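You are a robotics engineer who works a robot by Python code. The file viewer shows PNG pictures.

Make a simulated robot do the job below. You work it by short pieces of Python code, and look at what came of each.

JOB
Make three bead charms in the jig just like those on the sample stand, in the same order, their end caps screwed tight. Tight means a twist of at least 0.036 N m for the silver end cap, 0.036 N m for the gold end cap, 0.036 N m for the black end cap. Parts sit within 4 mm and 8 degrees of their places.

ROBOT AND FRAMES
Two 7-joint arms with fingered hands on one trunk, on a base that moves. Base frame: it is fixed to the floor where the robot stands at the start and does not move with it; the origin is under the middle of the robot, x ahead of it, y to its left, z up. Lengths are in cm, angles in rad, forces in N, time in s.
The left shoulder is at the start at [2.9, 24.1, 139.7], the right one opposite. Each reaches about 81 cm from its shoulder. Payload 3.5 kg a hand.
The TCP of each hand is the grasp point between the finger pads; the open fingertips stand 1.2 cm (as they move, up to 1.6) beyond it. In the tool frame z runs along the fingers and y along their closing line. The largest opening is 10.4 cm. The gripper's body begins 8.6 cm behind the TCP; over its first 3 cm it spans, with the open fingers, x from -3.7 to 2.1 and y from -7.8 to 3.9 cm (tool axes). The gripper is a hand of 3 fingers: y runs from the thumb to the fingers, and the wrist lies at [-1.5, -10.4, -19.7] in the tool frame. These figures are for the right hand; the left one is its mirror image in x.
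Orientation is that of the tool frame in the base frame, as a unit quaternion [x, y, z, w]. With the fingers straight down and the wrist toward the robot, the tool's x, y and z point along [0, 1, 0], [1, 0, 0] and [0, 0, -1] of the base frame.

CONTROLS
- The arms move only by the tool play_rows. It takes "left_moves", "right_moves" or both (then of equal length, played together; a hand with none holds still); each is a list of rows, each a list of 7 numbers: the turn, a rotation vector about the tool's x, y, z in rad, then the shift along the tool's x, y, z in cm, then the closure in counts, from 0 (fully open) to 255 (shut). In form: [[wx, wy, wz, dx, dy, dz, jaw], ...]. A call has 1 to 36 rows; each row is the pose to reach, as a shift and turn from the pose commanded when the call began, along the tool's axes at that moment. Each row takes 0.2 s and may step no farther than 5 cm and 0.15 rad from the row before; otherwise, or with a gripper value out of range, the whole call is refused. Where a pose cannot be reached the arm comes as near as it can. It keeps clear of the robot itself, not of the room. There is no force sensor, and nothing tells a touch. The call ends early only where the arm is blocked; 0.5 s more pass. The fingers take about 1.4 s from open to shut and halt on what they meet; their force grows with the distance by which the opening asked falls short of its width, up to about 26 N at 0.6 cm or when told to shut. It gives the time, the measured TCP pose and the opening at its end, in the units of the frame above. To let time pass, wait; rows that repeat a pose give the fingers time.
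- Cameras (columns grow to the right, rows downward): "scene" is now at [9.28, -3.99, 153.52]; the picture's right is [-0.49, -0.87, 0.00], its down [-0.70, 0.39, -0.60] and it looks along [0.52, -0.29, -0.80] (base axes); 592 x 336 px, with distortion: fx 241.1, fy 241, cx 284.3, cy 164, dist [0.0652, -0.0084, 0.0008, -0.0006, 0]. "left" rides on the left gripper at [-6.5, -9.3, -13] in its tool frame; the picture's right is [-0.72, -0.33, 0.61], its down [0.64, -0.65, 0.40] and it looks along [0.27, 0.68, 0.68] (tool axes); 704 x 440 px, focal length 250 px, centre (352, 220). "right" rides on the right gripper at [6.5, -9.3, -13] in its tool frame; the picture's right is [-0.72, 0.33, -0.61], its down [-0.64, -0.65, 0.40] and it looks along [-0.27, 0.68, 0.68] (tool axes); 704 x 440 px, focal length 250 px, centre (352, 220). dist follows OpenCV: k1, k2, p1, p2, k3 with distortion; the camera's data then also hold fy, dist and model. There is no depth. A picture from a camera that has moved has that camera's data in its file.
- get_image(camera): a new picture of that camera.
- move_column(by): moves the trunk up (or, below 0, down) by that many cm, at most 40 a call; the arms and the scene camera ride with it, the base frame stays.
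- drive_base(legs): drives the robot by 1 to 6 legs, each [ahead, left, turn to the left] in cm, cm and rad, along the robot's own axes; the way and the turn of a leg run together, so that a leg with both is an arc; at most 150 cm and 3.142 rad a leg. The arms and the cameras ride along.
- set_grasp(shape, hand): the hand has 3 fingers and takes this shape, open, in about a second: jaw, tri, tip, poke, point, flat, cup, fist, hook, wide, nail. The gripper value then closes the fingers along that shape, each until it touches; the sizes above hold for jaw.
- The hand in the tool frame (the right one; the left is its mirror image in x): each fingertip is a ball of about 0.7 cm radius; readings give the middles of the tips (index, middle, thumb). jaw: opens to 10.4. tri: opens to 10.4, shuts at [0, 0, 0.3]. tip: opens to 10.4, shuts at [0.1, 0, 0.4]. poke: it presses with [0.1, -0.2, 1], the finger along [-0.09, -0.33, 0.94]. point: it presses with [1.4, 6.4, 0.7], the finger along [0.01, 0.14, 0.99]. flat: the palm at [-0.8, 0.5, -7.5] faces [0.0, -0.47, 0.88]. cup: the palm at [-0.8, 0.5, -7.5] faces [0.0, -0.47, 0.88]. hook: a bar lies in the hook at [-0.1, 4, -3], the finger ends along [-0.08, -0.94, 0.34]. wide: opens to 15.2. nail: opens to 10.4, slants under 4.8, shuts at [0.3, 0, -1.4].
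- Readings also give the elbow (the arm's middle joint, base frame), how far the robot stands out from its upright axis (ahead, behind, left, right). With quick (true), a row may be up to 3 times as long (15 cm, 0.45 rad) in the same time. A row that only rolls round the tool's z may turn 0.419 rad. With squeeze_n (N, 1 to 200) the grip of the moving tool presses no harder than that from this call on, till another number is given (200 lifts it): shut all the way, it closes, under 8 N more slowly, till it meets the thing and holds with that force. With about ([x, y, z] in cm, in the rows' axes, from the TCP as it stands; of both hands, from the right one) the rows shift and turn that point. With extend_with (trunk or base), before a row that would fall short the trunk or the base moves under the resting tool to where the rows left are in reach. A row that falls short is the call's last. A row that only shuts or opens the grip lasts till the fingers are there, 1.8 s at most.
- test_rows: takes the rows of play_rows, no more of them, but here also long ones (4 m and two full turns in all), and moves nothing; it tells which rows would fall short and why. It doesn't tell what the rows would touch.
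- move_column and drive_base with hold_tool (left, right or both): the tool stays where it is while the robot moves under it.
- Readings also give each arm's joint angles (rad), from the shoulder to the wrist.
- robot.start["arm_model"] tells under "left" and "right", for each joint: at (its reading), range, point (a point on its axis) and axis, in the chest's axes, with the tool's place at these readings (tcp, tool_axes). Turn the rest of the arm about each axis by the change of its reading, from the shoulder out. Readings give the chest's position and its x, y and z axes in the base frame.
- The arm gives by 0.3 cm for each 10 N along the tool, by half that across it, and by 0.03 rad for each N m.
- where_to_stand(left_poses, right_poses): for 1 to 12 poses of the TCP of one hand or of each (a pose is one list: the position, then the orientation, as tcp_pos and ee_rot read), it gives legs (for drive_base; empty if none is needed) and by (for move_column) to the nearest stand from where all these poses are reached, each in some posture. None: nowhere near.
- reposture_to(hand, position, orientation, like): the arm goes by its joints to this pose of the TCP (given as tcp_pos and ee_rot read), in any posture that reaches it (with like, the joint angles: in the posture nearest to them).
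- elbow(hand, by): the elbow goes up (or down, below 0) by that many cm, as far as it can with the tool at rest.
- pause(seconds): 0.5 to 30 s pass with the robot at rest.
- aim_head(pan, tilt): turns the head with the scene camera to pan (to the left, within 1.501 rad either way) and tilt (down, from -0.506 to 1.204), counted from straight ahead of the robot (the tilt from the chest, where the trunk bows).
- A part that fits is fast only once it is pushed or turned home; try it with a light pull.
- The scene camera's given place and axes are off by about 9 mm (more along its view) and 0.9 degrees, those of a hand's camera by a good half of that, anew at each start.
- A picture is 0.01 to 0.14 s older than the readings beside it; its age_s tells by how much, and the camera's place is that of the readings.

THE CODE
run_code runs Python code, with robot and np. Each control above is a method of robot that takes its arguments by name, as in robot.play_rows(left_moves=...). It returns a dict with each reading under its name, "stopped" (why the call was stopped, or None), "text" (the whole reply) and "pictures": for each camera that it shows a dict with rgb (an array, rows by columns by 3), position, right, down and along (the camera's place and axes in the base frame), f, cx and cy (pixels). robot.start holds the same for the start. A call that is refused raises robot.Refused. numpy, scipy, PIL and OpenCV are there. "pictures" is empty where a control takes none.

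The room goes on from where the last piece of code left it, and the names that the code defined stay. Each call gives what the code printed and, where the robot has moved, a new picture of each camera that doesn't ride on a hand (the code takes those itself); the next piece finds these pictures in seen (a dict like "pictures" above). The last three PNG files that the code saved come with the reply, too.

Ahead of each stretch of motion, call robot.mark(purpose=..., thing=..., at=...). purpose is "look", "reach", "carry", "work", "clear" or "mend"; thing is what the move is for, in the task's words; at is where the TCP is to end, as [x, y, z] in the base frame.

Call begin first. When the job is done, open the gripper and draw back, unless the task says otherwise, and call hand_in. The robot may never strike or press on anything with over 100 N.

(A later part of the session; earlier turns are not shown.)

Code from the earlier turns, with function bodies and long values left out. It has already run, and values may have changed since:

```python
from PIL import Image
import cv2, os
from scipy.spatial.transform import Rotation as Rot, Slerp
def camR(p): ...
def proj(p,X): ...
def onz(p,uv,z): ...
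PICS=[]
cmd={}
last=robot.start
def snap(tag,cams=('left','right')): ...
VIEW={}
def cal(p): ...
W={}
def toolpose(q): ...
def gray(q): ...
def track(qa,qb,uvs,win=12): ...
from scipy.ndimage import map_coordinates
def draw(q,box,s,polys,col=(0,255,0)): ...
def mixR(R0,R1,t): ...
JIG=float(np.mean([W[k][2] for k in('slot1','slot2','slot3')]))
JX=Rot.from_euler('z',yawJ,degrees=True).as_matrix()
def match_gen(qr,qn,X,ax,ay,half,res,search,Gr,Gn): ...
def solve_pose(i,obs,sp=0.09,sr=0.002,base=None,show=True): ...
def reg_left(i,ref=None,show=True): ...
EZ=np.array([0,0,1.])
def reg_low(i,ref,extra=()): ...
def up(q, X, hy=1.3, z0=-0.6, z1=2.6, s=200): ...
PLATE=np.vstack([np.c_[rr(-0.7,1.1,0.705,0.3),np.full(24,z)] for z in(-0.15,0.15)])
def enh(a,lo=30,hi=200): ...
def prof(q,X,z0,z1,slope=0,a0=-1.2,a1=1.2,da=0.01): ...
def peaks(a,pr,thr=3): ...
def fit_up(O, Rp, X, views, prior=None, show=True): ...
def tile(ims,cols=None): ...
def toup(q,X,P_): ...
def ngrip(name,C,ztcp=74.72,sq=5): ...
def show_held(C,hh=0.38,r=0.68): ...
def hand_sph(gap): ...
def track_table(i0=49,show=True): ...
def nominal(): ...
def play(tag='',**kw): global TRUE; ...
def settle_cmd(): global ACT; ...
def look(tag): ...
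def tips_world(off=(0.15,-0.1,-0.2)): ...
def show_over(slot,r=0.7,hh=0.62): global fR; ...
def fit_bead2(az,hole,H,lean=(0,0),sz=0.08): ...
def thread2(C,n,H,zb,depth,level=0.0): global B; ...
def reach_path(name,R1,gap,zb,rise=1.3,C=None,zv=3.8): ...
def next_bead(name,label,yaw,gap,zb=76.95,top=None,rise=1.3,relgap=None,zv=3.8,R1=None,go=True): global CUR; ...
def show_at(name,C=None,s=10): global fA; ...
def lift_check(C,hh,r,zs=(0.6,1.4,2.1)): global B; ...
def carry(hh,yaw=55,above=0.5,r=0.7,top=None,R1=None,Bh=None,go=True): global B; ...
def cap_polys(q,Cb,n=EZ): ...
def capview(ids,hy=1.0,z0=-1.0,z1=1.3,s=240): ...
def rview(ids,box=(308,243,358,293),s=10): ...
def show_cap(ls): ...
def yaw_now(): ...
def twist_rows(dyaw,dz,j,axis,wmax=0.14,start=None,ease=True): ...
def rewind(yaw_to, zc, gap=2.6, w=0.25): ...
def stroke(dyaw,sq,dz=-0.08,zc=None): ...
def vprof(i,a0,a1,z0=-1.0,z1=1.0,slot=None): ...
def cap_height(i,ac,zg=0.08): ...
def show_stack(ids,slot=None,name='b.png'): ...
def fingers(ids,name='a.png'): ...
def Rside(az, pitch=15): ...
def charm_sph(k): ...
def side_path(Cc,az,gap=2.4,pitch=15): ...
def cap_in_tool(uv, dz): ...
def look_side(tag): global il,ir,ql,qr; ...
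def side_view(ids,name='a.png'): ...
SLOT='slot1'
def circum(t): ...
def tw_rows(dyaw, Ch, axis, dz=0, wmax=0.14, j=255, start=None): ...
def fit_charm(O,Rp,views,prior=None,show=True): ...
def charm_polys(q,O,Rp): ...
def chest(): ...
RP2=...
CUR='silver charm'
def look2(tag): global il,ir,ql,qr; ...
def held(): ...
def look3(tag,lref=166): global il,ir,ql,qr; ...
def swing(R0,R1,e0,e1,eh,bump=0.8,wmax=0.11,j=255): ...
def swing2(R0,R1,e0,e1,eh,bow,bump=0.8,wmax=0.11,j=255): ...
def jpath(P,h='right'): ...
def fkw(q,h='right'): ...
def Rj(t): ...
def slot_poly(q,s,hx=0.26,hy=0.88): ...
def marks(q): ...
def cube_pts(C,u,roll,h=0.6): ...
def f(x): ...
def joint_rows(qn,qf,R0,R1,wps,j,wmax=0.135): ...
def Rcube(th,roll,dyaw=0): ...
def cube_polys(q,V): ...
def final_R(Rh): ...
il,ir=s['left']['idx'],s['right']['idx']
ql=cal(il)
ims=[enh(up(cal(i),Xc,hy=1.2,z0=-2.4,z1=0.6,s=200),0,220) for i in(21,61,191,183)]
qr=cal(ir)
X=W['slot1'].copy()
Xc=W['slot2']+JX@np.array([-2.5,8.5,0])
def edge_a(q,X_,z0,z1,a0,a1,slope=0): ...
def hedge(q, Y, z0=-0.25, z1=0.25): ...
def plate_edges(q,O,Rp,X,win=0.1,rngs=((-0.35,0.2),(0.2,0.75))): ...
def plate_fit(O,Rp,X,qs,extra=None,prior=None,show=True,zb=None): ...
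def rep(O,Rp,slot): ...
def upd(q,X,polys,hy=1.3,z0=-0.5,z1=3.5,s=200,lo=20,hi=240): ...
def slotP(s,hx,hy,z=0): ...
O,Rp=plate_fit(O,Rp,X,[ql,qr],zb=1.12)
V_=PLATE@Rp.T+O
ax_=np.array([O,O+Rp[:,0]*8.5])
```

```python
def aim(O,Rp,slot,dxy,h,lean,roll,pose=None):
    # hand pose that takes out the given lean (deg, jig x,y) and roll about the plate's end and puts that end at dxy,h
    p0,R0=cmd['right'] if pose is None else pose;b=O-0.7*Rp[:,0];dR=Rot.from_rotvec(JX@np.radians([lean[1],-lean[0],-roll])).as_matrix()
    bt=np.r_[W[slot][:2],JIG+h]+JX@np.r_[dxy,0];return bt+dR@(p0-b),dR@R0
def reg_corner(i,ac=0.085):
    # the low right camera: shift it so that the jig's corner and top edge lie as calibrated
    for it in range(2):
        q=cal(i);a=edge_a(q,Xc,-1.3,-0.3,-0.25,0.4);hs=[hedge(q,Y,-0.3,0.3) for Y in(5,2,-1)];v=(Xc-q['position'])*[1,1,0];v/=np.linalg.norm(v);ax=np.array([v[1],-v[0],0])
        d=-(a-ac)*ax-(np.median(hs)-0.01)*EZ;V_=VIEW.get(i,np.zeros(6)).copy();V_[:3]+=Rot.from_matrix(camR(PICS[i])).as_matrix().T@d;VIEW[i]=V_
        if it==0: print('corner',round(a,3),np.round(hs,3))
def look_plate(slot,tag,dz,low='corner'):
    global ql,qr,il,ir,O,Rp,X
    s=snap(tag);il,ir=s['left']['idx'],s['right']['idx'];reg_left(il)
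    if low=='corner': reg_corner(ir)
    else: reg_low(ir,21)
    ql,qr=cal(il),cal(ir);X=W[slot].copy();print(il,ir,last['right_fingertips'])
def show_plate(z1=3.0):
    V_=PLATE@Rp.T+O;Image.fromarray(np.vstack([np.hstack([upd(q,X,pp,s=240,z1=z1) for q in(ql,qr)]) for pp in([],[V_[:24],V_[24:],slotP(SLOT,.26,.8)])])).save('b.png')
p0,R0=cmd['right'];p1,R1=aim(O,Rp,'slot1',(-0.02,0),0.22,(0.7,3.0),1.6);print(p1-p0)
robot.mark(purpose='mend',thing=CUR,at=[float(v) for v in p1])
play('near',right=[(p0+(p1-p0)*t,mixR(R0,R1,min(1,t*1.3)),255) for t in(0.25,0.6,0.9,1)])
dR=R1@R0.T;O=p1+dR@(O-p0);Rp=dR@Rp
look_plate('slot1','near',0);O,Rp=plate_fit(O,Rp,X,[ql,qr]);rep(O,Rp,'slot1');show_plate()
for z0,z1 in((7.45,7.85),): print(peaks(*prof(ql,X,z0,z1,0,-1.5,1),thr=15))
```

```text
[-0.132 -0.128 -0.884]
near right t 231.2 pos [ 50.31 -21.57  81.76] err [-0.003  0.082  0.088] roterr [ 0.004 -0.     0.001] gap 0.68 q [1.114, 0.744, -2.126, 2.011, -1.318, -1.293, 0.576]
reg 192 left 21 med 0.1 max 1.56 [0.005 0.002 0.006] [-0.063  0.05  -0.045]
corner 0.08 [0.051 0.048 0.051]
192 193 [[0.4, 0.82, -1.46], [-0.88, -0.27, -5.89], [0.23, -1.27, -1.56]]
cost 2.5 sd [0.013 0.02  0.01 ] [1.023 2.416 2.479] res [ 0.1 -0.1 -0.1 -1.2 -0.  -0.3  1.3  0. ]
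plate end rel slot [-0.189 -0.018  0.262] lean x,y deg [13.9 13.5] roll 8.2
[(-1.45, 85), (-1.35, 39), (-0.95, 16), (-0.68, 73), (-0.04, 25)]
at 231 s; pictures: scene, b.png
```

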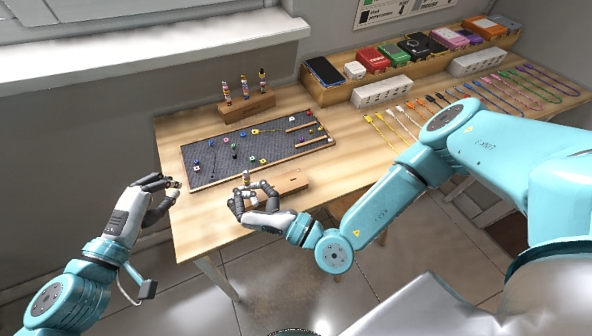

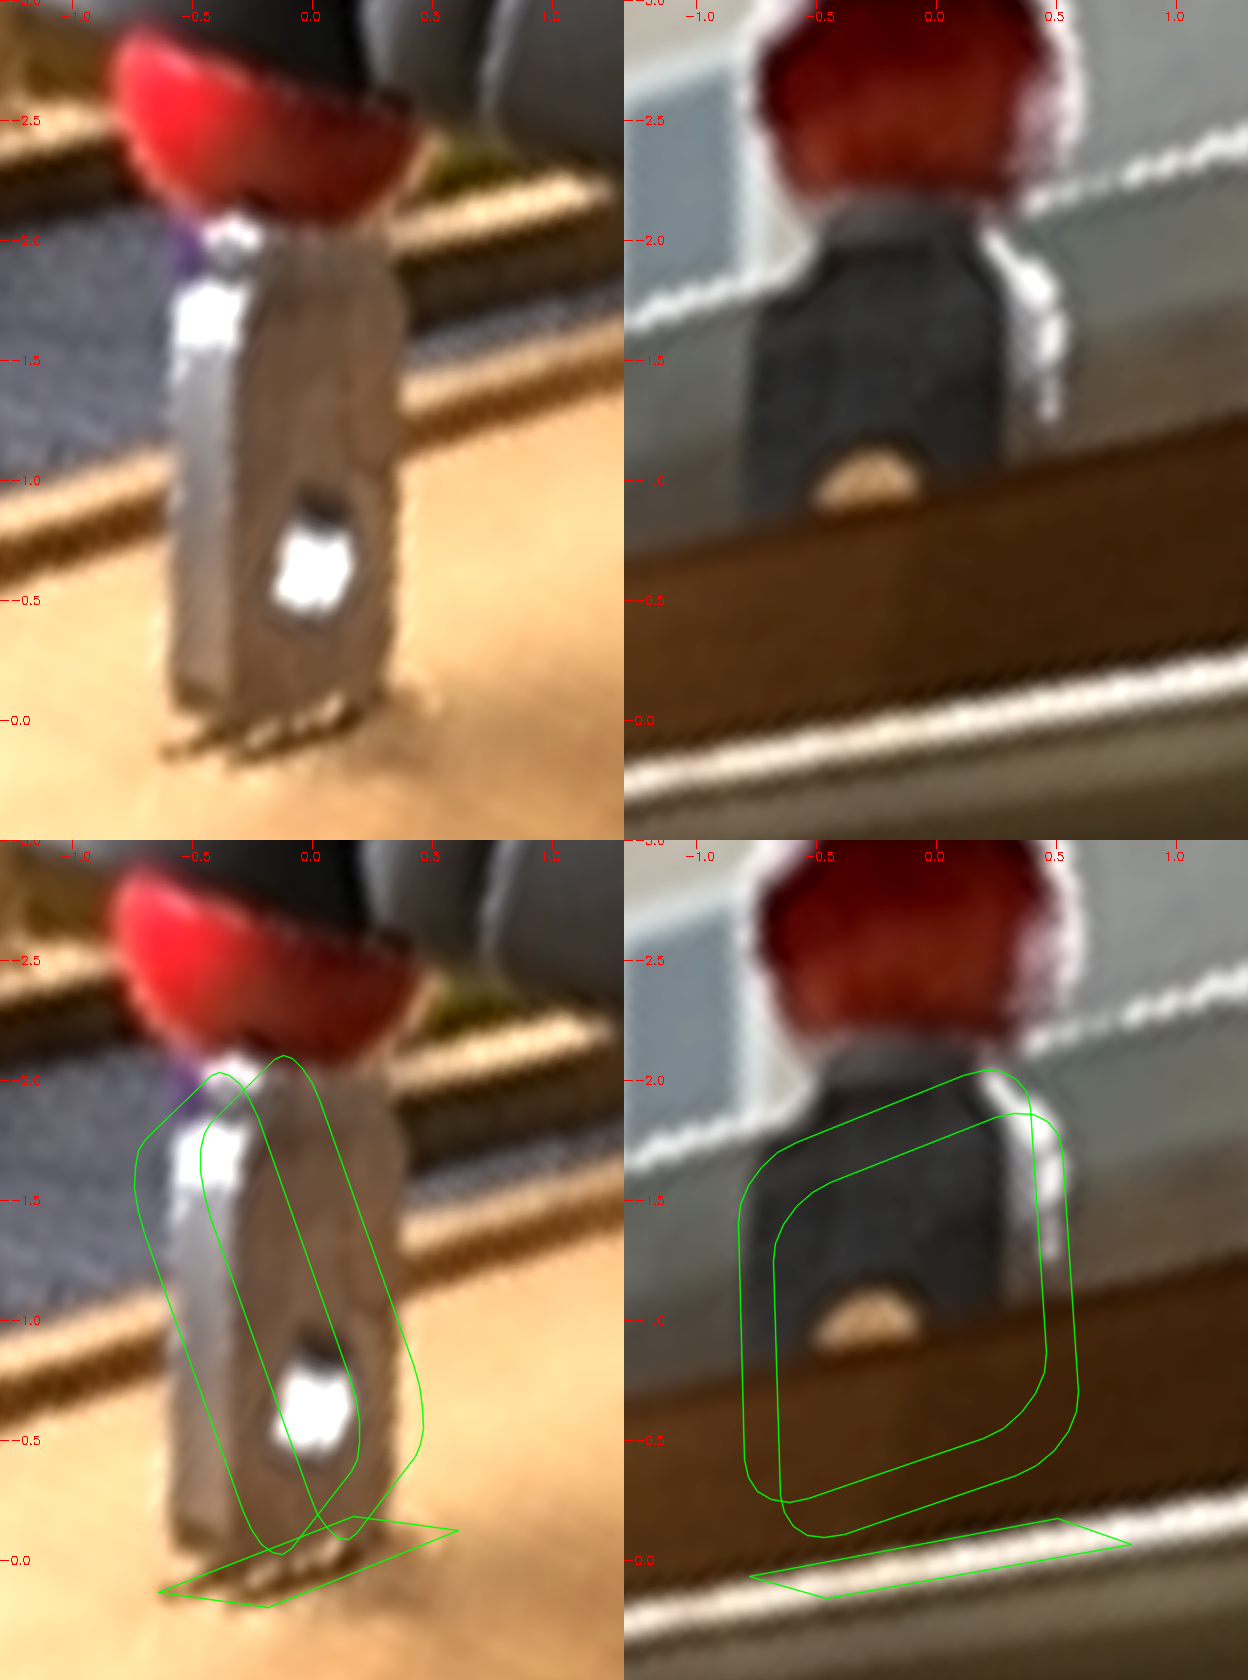

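```python
def plate_shift(q,O,Rp,X,l0,l1):
    sg=np.sign((q['position']-O)@Rp[:,2]);sy=np.sign((q['position']-O)@Rp[:,1]);sc=0;S=np.arange(-0.4,0.4,0.005)
    for y_,s_ in((-sy,1),(sy,1),(sy,-1)):
        b=O+Rp[:,1]*0.705*y_+Rp[:,2]*0.15*sg*s_;E=toup(q,X,[b+Rp[:,0]*l0,b+Rp[:,0]*l1]);ac=E[:,0].mean()
        a,pr=prof(q,X,E[0,1],E[1,1],0,ac-0.46,ac+0.46,0.005);g=np.linalg.norm(pr[8:]-pr[:-8],axis=1);sc=sc+np.log(8+np.interp(ac+S,a[4:-4],g))
    return S[sc.argmax()]
def axes_of(q,X): v=(np.array(X)-q['position'])*[1,1,0];v/=np.linalg.norm(v);return np.array([v[1],-v[0],0])
def plate_fit2(O,Rp,X,qs,rn,extra=None,zb=None,slean=2.0):
    if zb is not None: O=np.r_[O[:2],JIG+zb+0.7]
    s=[plate_shift(q,O,Rp,X,r_[-1][0],r_[-1][1]) for q,r_ in zip(qs,rn)];A=np.array([axes_of(q,X)[:2] for q in qs]);O=O+np.r_[np.linalg.solve(A,s),0];R0=Rp.copy();z0=O[2]
    for it in range(2):
        vs=[(q,plate_edges(q,O,Rp,X,win=0.06 if it==0 else 0.04,rngs=rn[k])+(extra[k] if extra else [])) for k,q in enumerate(qs)]
        O,Rp=fit_up(O,Rp,X,vs,prior=lambda o,R_:[(o[2]-z0)/0.01]+list(np.degrees(Rot.from_matrix(R_@R0.T).as_rotvec())/[slean,slean,3]),show=it==1)
    return O,Rp
RN=[((-0.35,0.2),(0.2,0.75)),((0.4,0.8),)]
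Image.fromarray(np.hstack([upd(ql,X,[],z1=9.7,s=95),upd(qr,X,[],z1=9.7,s=95)])).save('a.png')
print(peaks(*prof(ql,X,7.45,7.85,0,-1.5,1.3),thr=10),peaks(*prof(qr,X,2.45,2.75,0,-1.2,1.2),thr=15))
O,Rp=plate_fit2(X+[0,0,0.8],RP2.copy(),X,[ql,qr],RN,extra=[[('rod',0.02,7.65,0.05)],[('rod',-0.085,2.6,0.04)]],zb=0.1,slean=4);rep(O,Rp,'slot1');show_plate()
```

```text
[(-1.45, 85), (-1.35, 39), (-1.25, 10), (-1.12, 11), (-0.95, 16), (-0.68, 73), (-0.04, 25), (0.8, 10), (0.95, 17)] [(-0.85, 41), (-0.75, 110), (0.35, 46), (0.52, 69), (0.61, 70)]
cost 5.1 sd [0.014 0.027 0.01 ] [0.705 1.04  1.75 ] res [ 0.3 -0.   0.   0.4 -1.5  0.3 -0.2  0.1  1.4 -1.1 -0.3  0.   0.8  0.1  0.2]
plate end rel slot [-0.019  0.271  0.102] lean x,y deg [ 0.7 -3.1] roll 0.5
at 231 s; pictures: a.png, b.png
```

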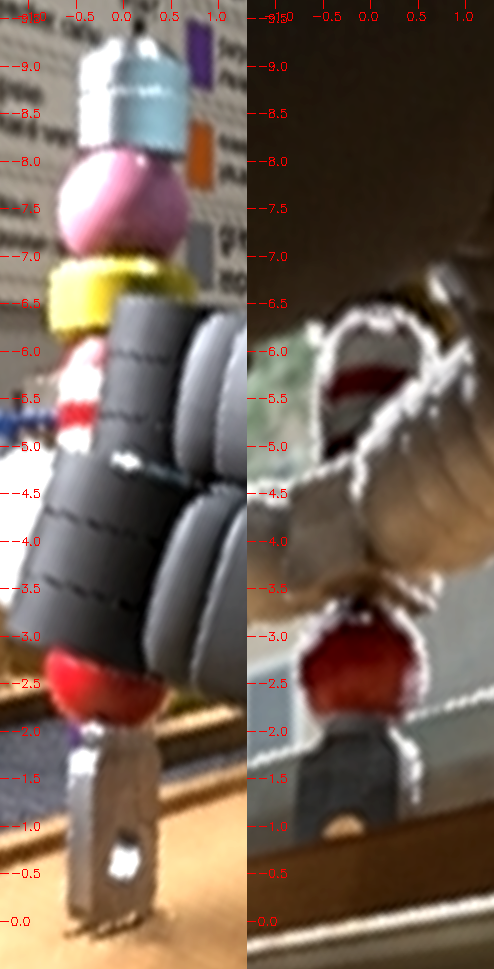

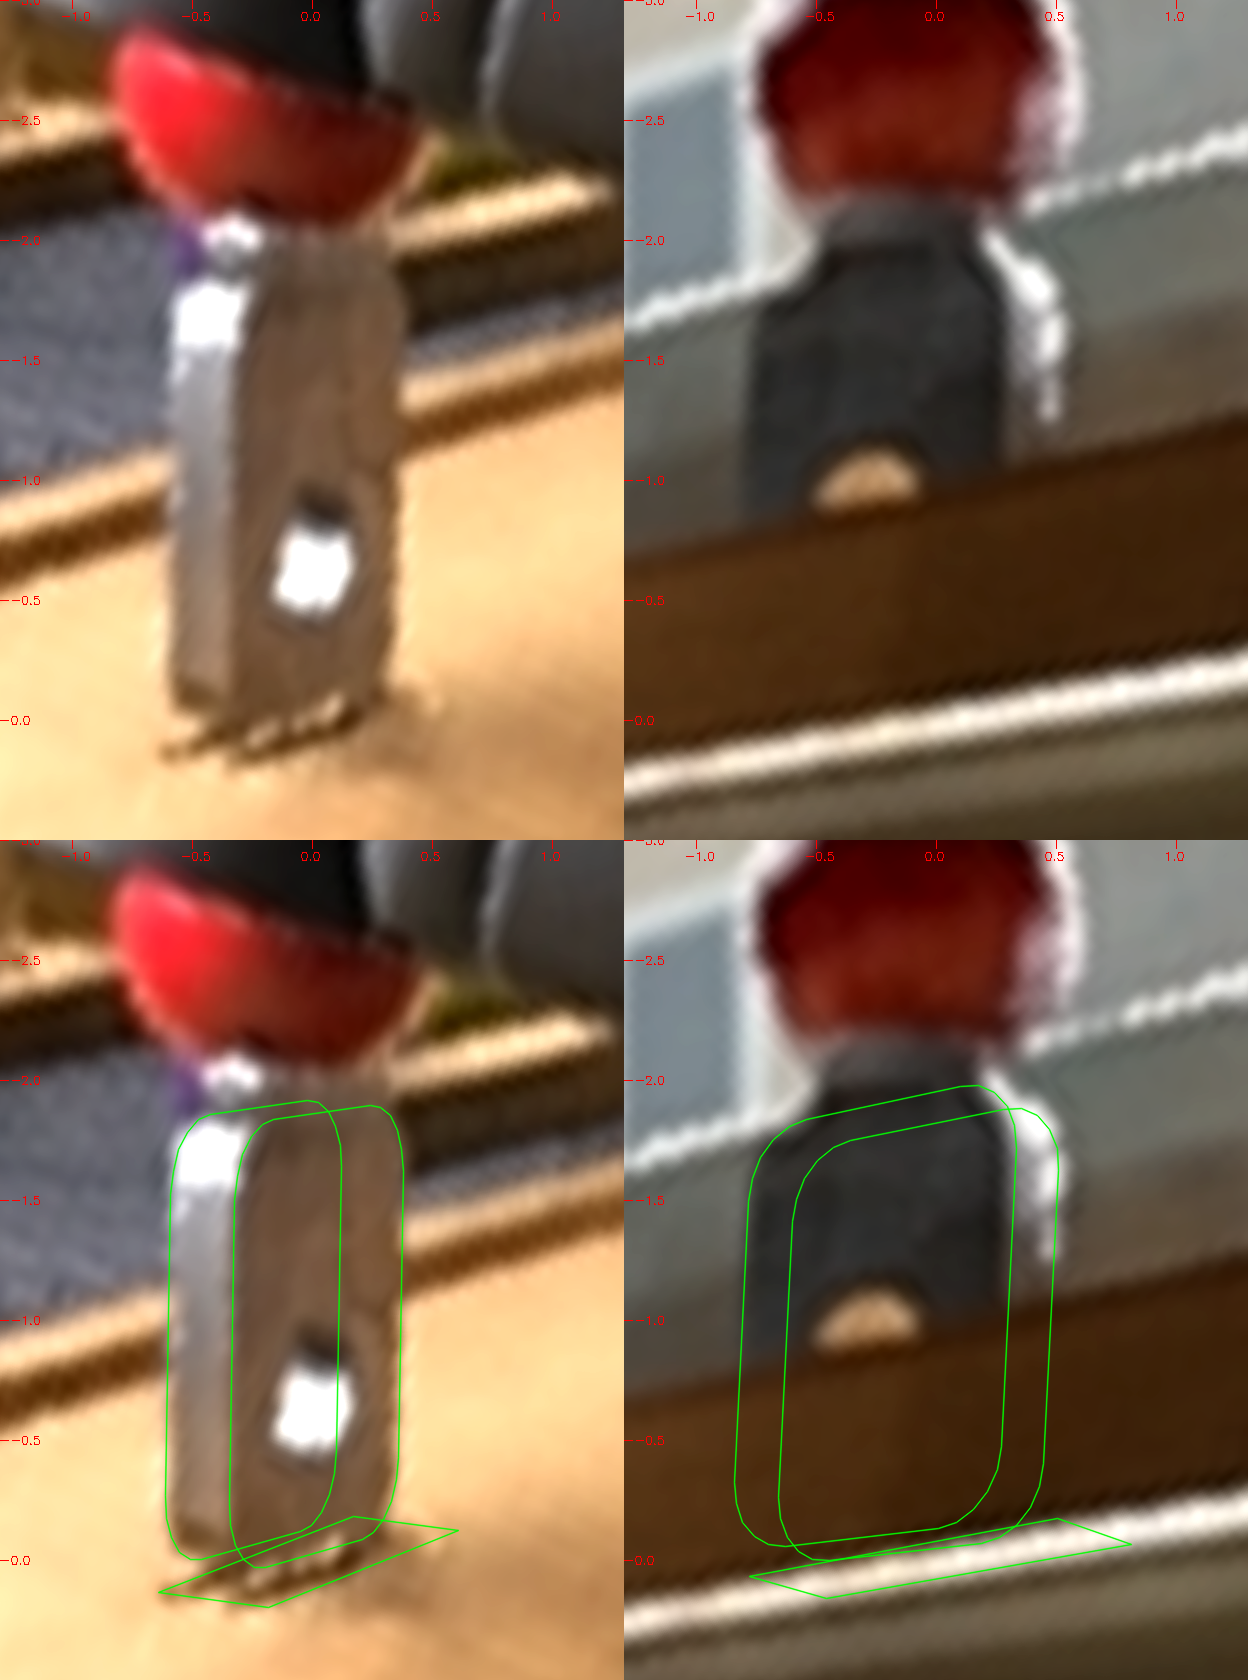

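```python
def tap2(dx,dy,dz,slot,lift=0.0,low='corner'):
    global O
    p0,R0=cmd['right'];d=JX@np.array([dx,dy,0])
    P=([(p0+[0,0,lift],R0,255)] if lift else [])+[(p0+d*0.8+[0,0,lift],R0,255),(p0+d+[0,0,lift*0.8+dz*0.1],R0,255),(p0+d+[0,0,lift*0.3+dz*0.55],R0,255),(p0+d+[0,0,dz],R0,255)]
    robot.mark(purpose='mend' if 'charm' in CUR else 'carry',thing=CUR,at=[float(v) for v in P[-1][0]]);play('tap',right=P);O=O+d+[0,0,dz];look_plate(slot,'tap',0,low)
ip=ir;ipl=il;tap2(0.0,-0.25,-0.33,'slot1')
Image.fromarray(np.hstack([upd(cal(i),X,[],z1=3.0,s=180) for i in(ipl,il,ip,ir)])).save('b.png')
Image.fromarray(np.hstack([upd(cal(i),X,[],z1=9.7,s=95) for i in(ipl,il,ip,ir)])).save('a.png')
```

```text
tap right t 232.4 pos [ 50.16 -21.81  81.43] err [-0.129  0.091  0.088] roterr [ 0.004 -0.     0.001] gap 0.68 q [1.108, 0.749, -2.128, 2.005, -1.33, -1.293, 0.586]
reg 194 left 21 med 0.16 max 0.87 [ 0.006 -0.005 -0.006] [-0.161 -0.167 -0.006]
corner 0.06 [-0.043 -0.044 -0.041]
194 195 [[0.4, 0.82, -1.46], [-0.88, -0.27, -5.89], [0.23, -1.27, -1.56]]
at 232 s; pictures: scene, b.png, a.png
```

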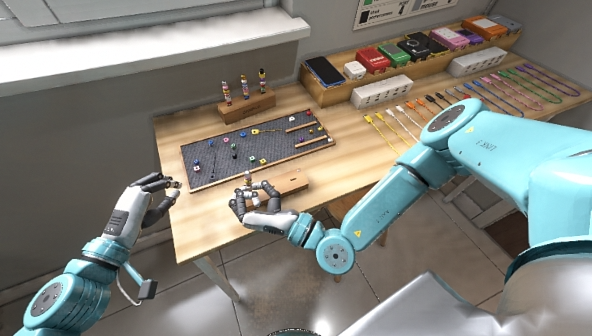

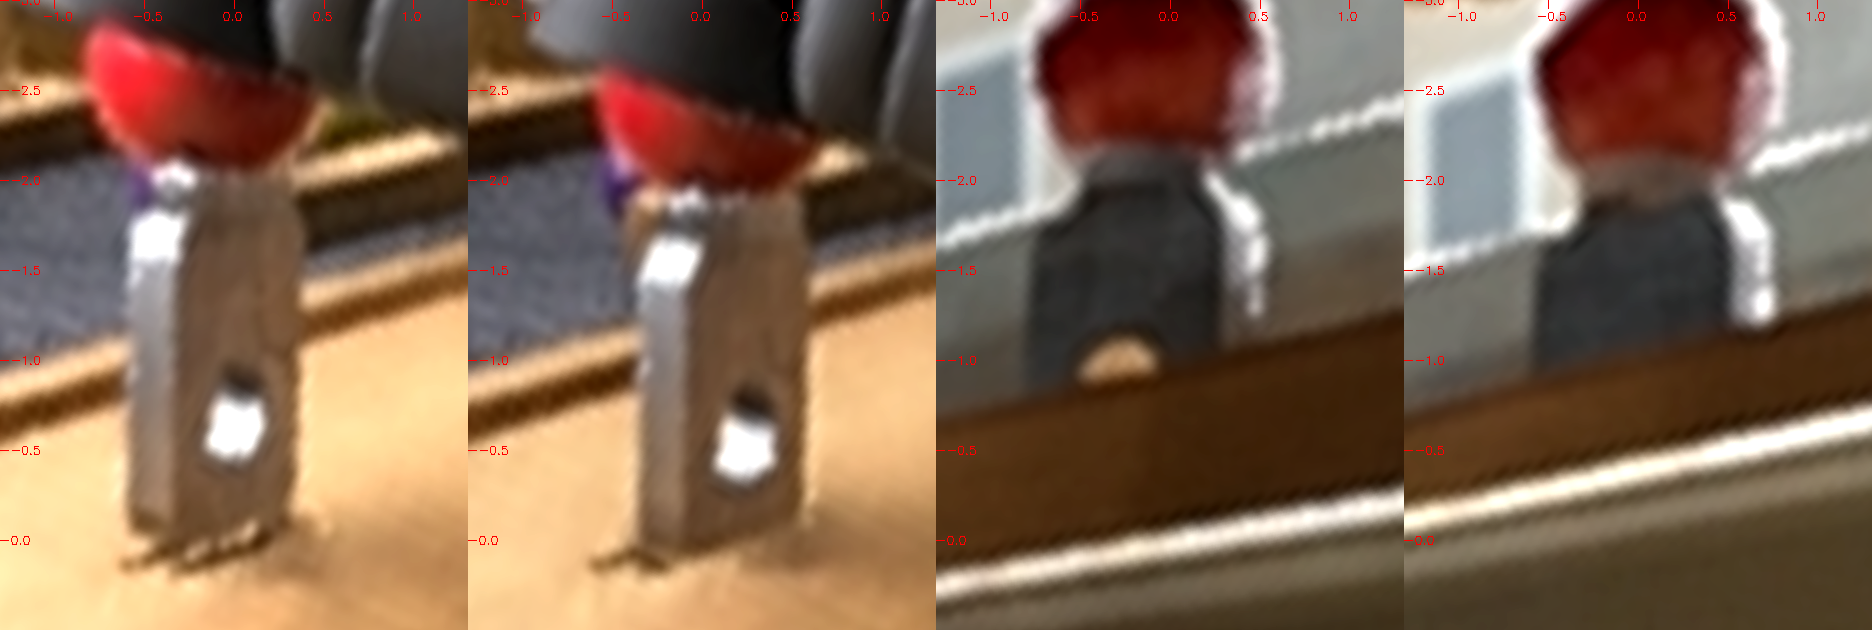

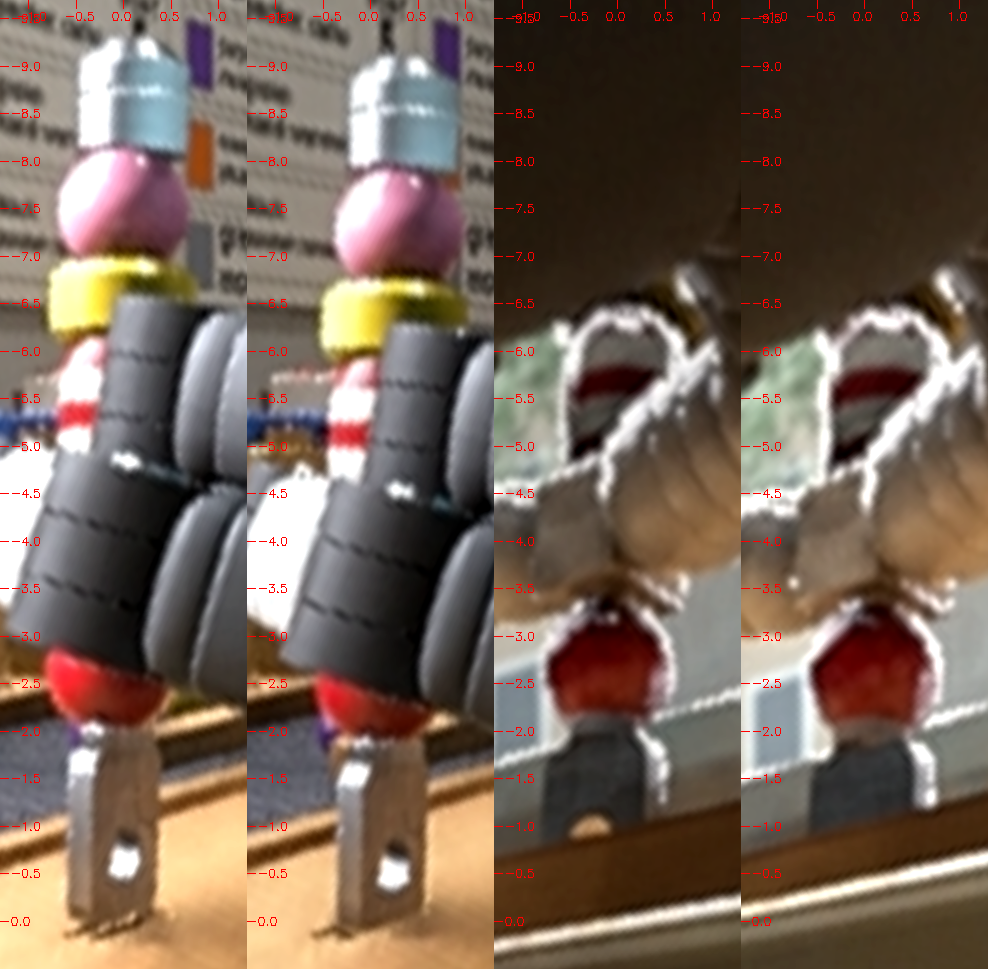

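```python
ip=ir;ipl=il;p0,R0=cmd['right']
P=[(p0+JX@np.array([dx,dy,dz]),R0,255) for dx,dy,dz in((0.08,0.02,0),(0.17,0.04,-0.01),(0.26,0.06,-0.03),(0.34,0.06,-0.05))]
robot.mark(purpose='mend',thing=CUR,at=[float(v) for v in P[-1][0]]);play('sweep',right=P);look_plate('slot1','sweep',0)
Image.fromarray(np.hstack([upd(cal(i),X,[],z1=3.0,s=180) for i in(ipl,il,ip,ir)])).save('b.png')
Image.fromarray(np.hstack([upd(cal(i),X,[],z1=9.7,s=95) for i in(ipl,il,ip,ir)])).save('a.png')
```

```text
sweep right t 233.5 pos [ 50.48 -21.97  81.45] err [-0.153 -0.095  0.158] roterr [ 0.004 -0.     0.001] gap 0.68 q [1.112, 0.75, -2.124, 1.997, -1.326, -1.286, 0.595]
reg 196 left 20 med 0.1 max 0.8 [ 0.008 -0.015 -0.016] [-0.151 -0.217  0.022]
corner -0.145 [-0.259 -0.261 -0.261]
196 197 [[0.4, 0.82, -1.46], [-0.88, -0.27, -5.89], [0.23, -1.27, -1.56]]
at 233 s; pictures: scene, b.png, a.png
```

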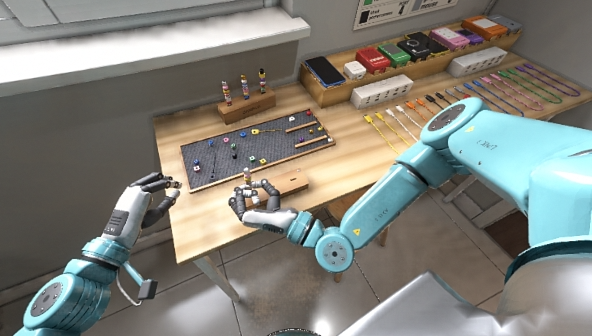

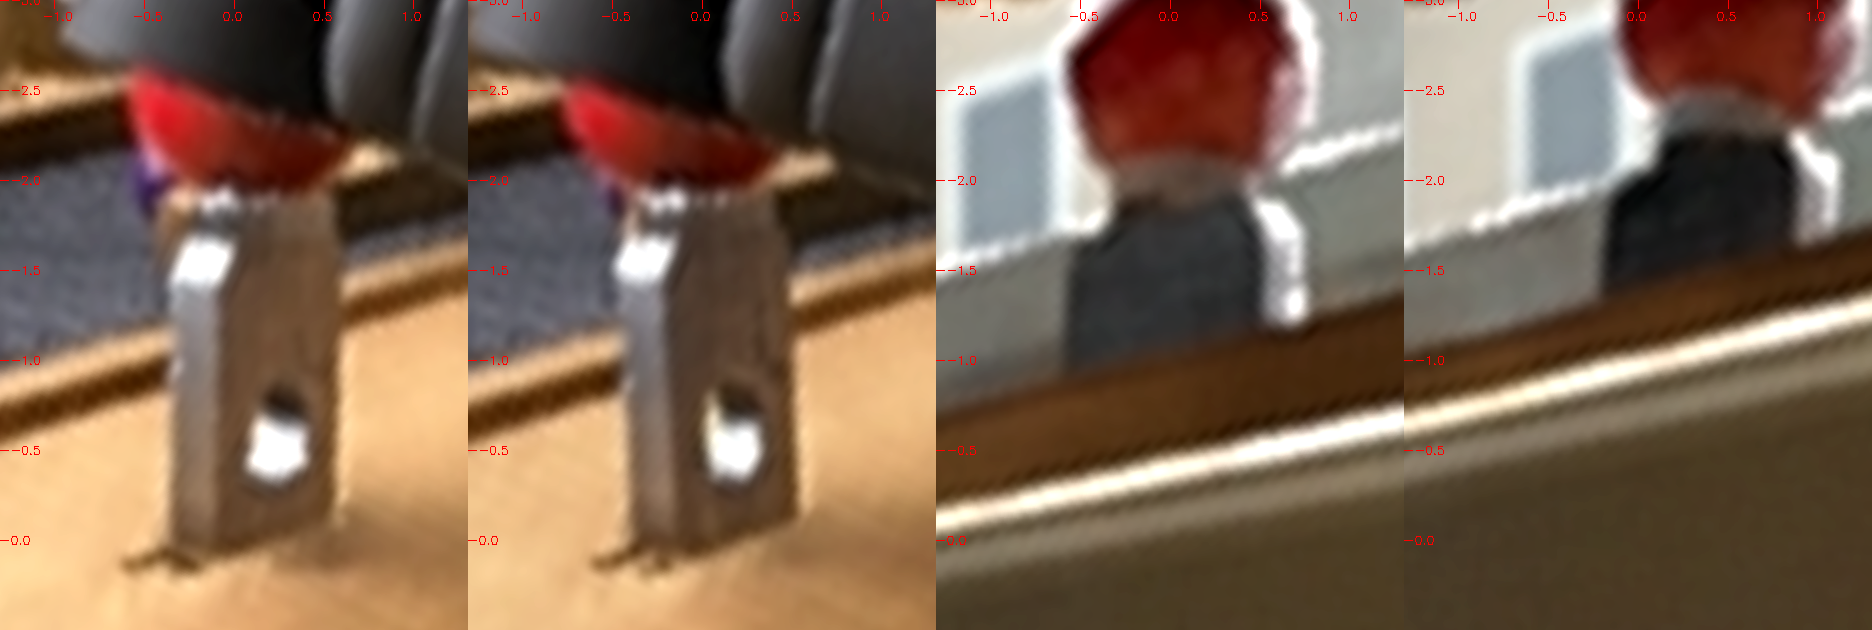

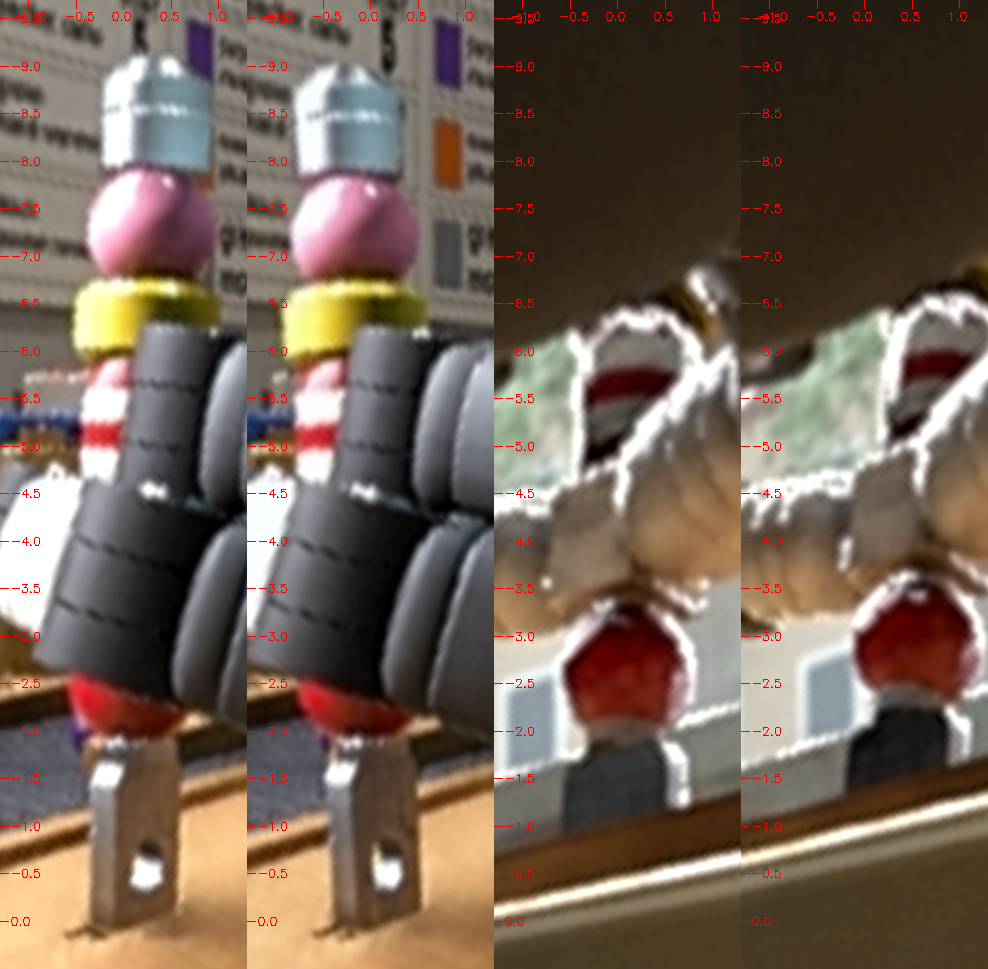

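```python
ids=[191,193,195,197];ims=[]
for i in ids:
    a=enh(draw(PICS[i],(295,208,375,288),11,[]),0,200).copy();ims.append(a)
Image.fromarray(tile(ims,2)).save('a.png')
ptsR=np.array([[336,248.],[348,275],[361,243],[333,302],[379,215],[322,238]])
for i in ids[1:]:
    t=track(PICS[193],PICS[i],ptsR,7);print(i,t.round(2).tolist())
q=cal(193);tp=toolpose(193);c0=tp[0]+tp[1]@np.array([1.6,-0.1,-1.4]);print('px per cm along tool x,y,z',[(proj(q,c0+tp[1][:,k]*0.1)-proj(q,c0))*10 for k in range(3)])
# left view: the slot before, and with the plate on it
Image.fromarray(tile([upd(cal(i),X,[slotP('slot1',.26,.8),slotP('slot1',.18,.73,-0.08)] if k==0 else [],hy=0.9,z0=-0.4,z1=0.6,s=500,lo=40,hi=255) for k,i in enumerate((182,190,194,196))],2)).save('b.png')
```

```text
193 [[0.0, 0.0, 1.0], [0.0, 0.0, 1.0], [0.0, 0.0, 1.0], [0.0, 0.0, 1.0], [0.0, 0.0, 1.0], [0.0, 0.0, 1.0]]
195 [[0.69, 1.06, 0.96], [0.21, 0.1, 0.99], [0.15, -0.23, 0.99], [0.12, 0.12, 1.0], [0.14, -0.04, 1.0], [0.36, 1.04, 0.98]]
197 [[1.77, 0.58, 0.9], [0.33, 0.21, 0.98], [0.24, -0.34, 0.96], [0.17, 0.26, 0.99], [0.11, -0.05, 1.0], [2.74, -0.17, 0.96]]
px per cm along tool x,y,z [array([-11.935,  -9.747]), array([  5.791, -11.743]), array([-9.152,  5.309])]
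at 233 s; pictures: a.png, b.png
```

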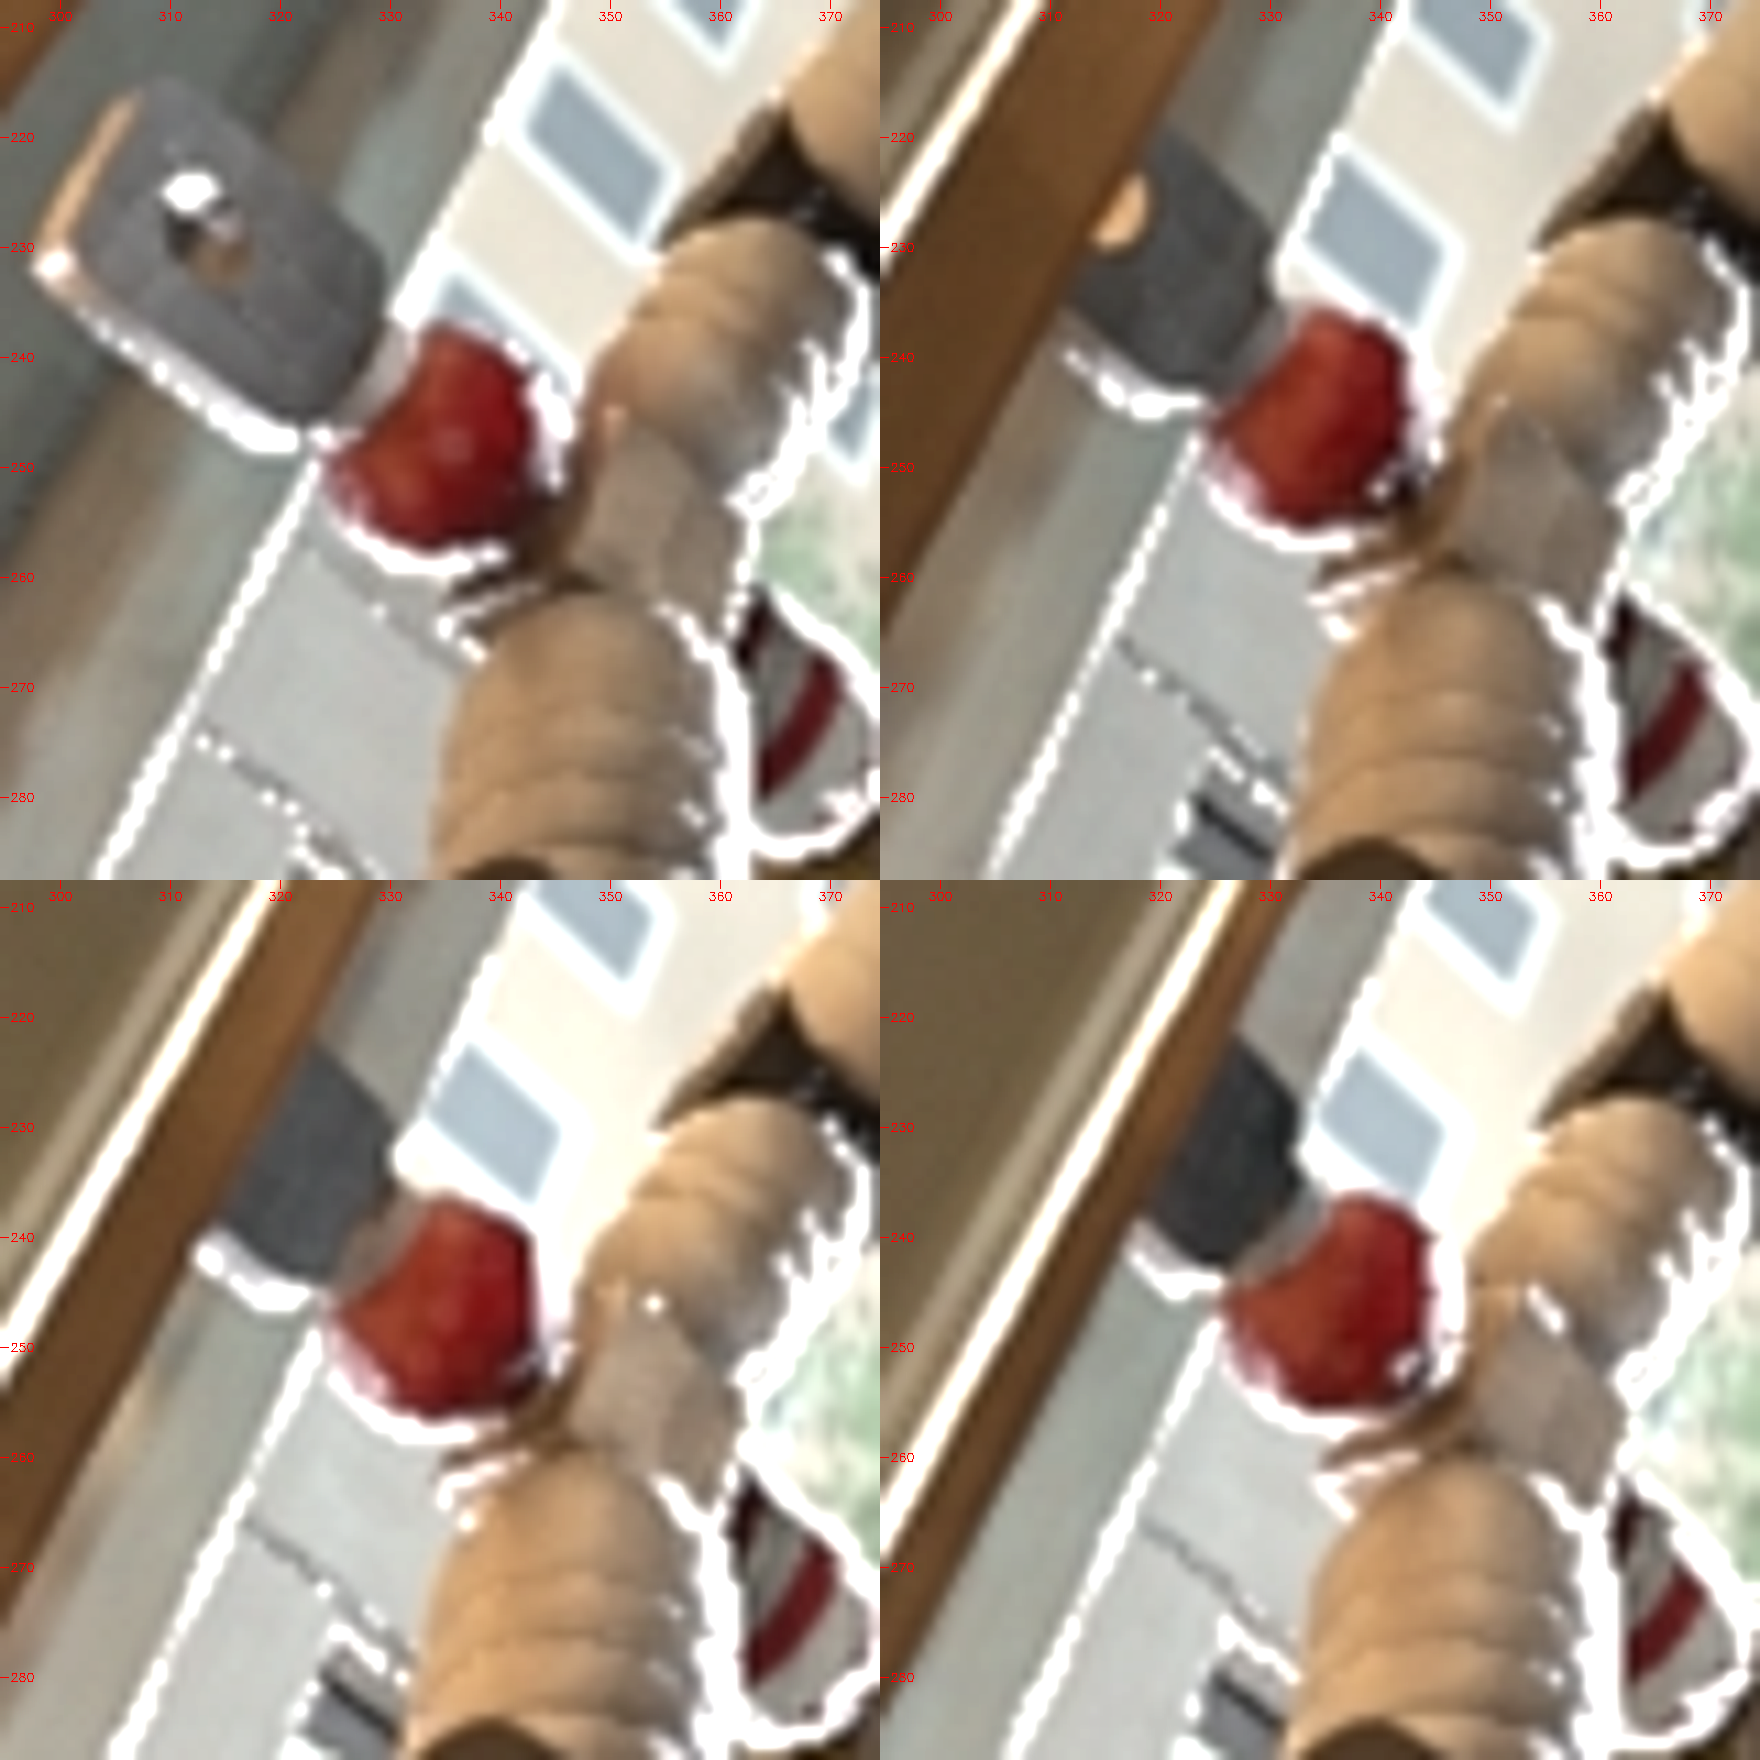

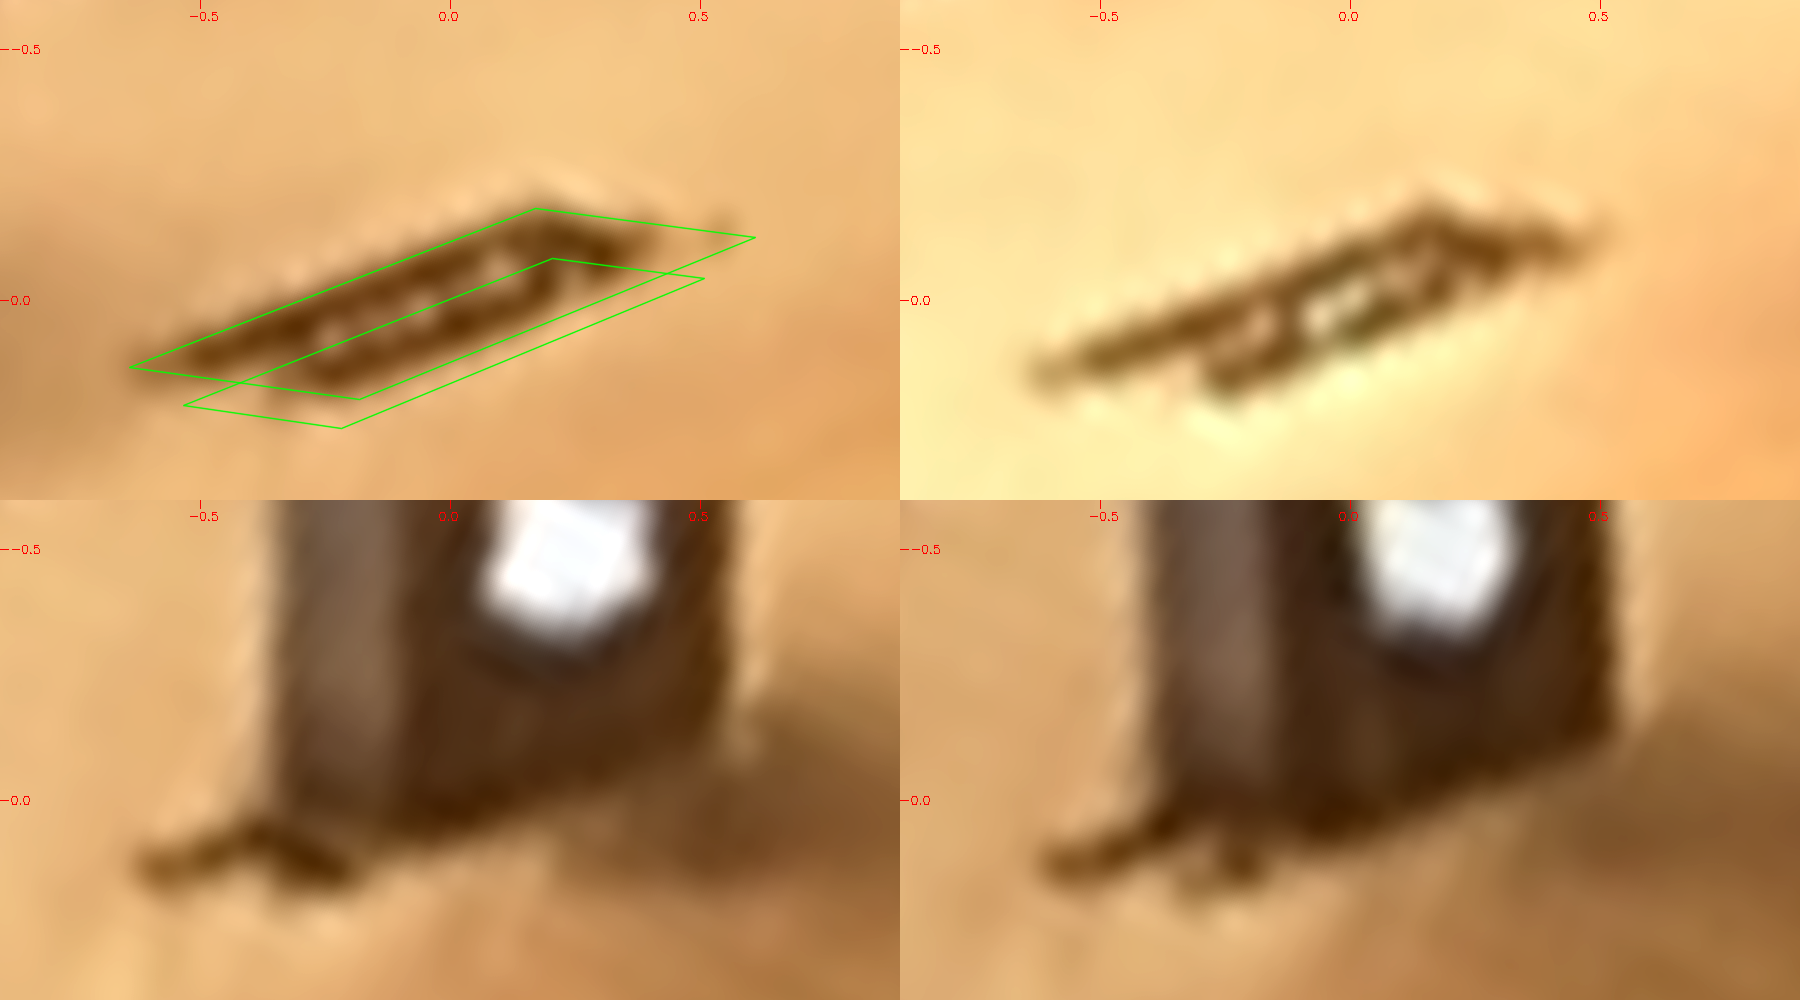

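```python
def reg_rel(i,ref,pts3,h=7,show=True):
    # pose of picture i from features whose places are known roughly, tracked from picture ref
    VIEW[i]=np.zeros(6);qr_=cal(ref);Gr=np.log(gray(PICS[ref])+10).astype(np.float32);Gn=np.log(gray(PICS[i])+10).astype(np.float32)
    for it in range(2):
        obs=[]
        for X_,hh,sg in pts3:
            v=X_-qr_['position'];d=np.linalg.norm(v);v/=d;ax=np.cross(v,EZ);ax/=np.linalg.norm(ax);ay=np.cross(ax,v);res=d/250*0.6
            m=match_gen(qr_,cal(i),X_,ax,ay,hh*d/250,res,res*12,Gr,Gn)
            if m and m[1]>0.85: obs.append((X_,m[0],sg))
        solve_pose(i,obs,sp=0.2,sr=0.004,show=show and it==1)
    return obs
q=cal(193);a=q['rgb'].copy()
def onx(q,uv,x):
    P0=onz(q,uv,q['position'][2]+1);d=P0-q['position'];d=d*np.sign(d@q['along']);return q['position']+d*(x-q['position'][0])/d[0]
pl,Rl=cmd['left'];near=[(Xc+[0.1,-0.05,-0.0],3.5,0.15)]+[(pl+Rl@np.array(v),7,0.2) for v in((0,-0.9,0.2),(-0.6,2.2,-1.3),(0,-2.2,-1.6),(0,-3.5,-5),(-0.6,4.2,-3),(-6.5,-9.3,-13),(0,-6,-15),(-1,-9,-18))]
cs=cv2.goodFeaturesToTrack(gray(q).astype(np.float32),400,0.01,14)[:,0];far=[]
for uv in cs:
    if 255<uv[0]<410 and 370<uv[1]<428: far.append((onx(q,uv,500),7,0.2))
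pts3=near+far
for X_,_,_ in pts3: cv2.circle(a,tuple(np.round(proj(q,X_)).astype(int)),5,(0,255,0),1)
Image.fromarray(a).resize((1408,880),Image.BICUBIC).save('a.png')
for i in(195,197): o=reg_rel(i,193,pts3);print(toolpose(i)[0]-toolpose(193)[0],np.degrees(Rot.from_matrix(toolpose(i)[1]@toolpose(193)[1].T).as_rotvec()),[np.round(x[0],0).tolist() for x in o if x[0][0]<100])
Image.fromarray(np.vstack([np.hstack([upd(cal(i),X,[],z0=0.5,z1=3.3,s=200,lo=10,hi=200) for i in(193,195,197)]),np.hstack([upd(cal(i),Xc,[],z0=-1.2,z1=0.6,s=200,lo=10,hi=200) for i in(193,195,197)])])).save('b.png')
```

```text
Traceback (most recent call last):
  File "code204", line 18, in <module>
    if 255<uv[0]<410 and 370<uv[1]<428: far.append((onx(q,uv,500),7,0.2))
                                                    ~~~^^^^^^^^^^
  File "code204", line 14, in onx
    P0=onz(q,uv,q['position'][2]+1);d=P0-q['position'];d=d*np.sign(d@q['along']);return q['position']+d*(x-q['position'][0])/d[0]
  File "code3", line 21, in onz
    o,v=ray(p,uv); return o+v*(z-o[2])/v[2]
        ~~~^^^^^^
TypeError: 'numpy.ndarray' object is not callable
at 233 s; pictures: none, as the robot has not moved
```

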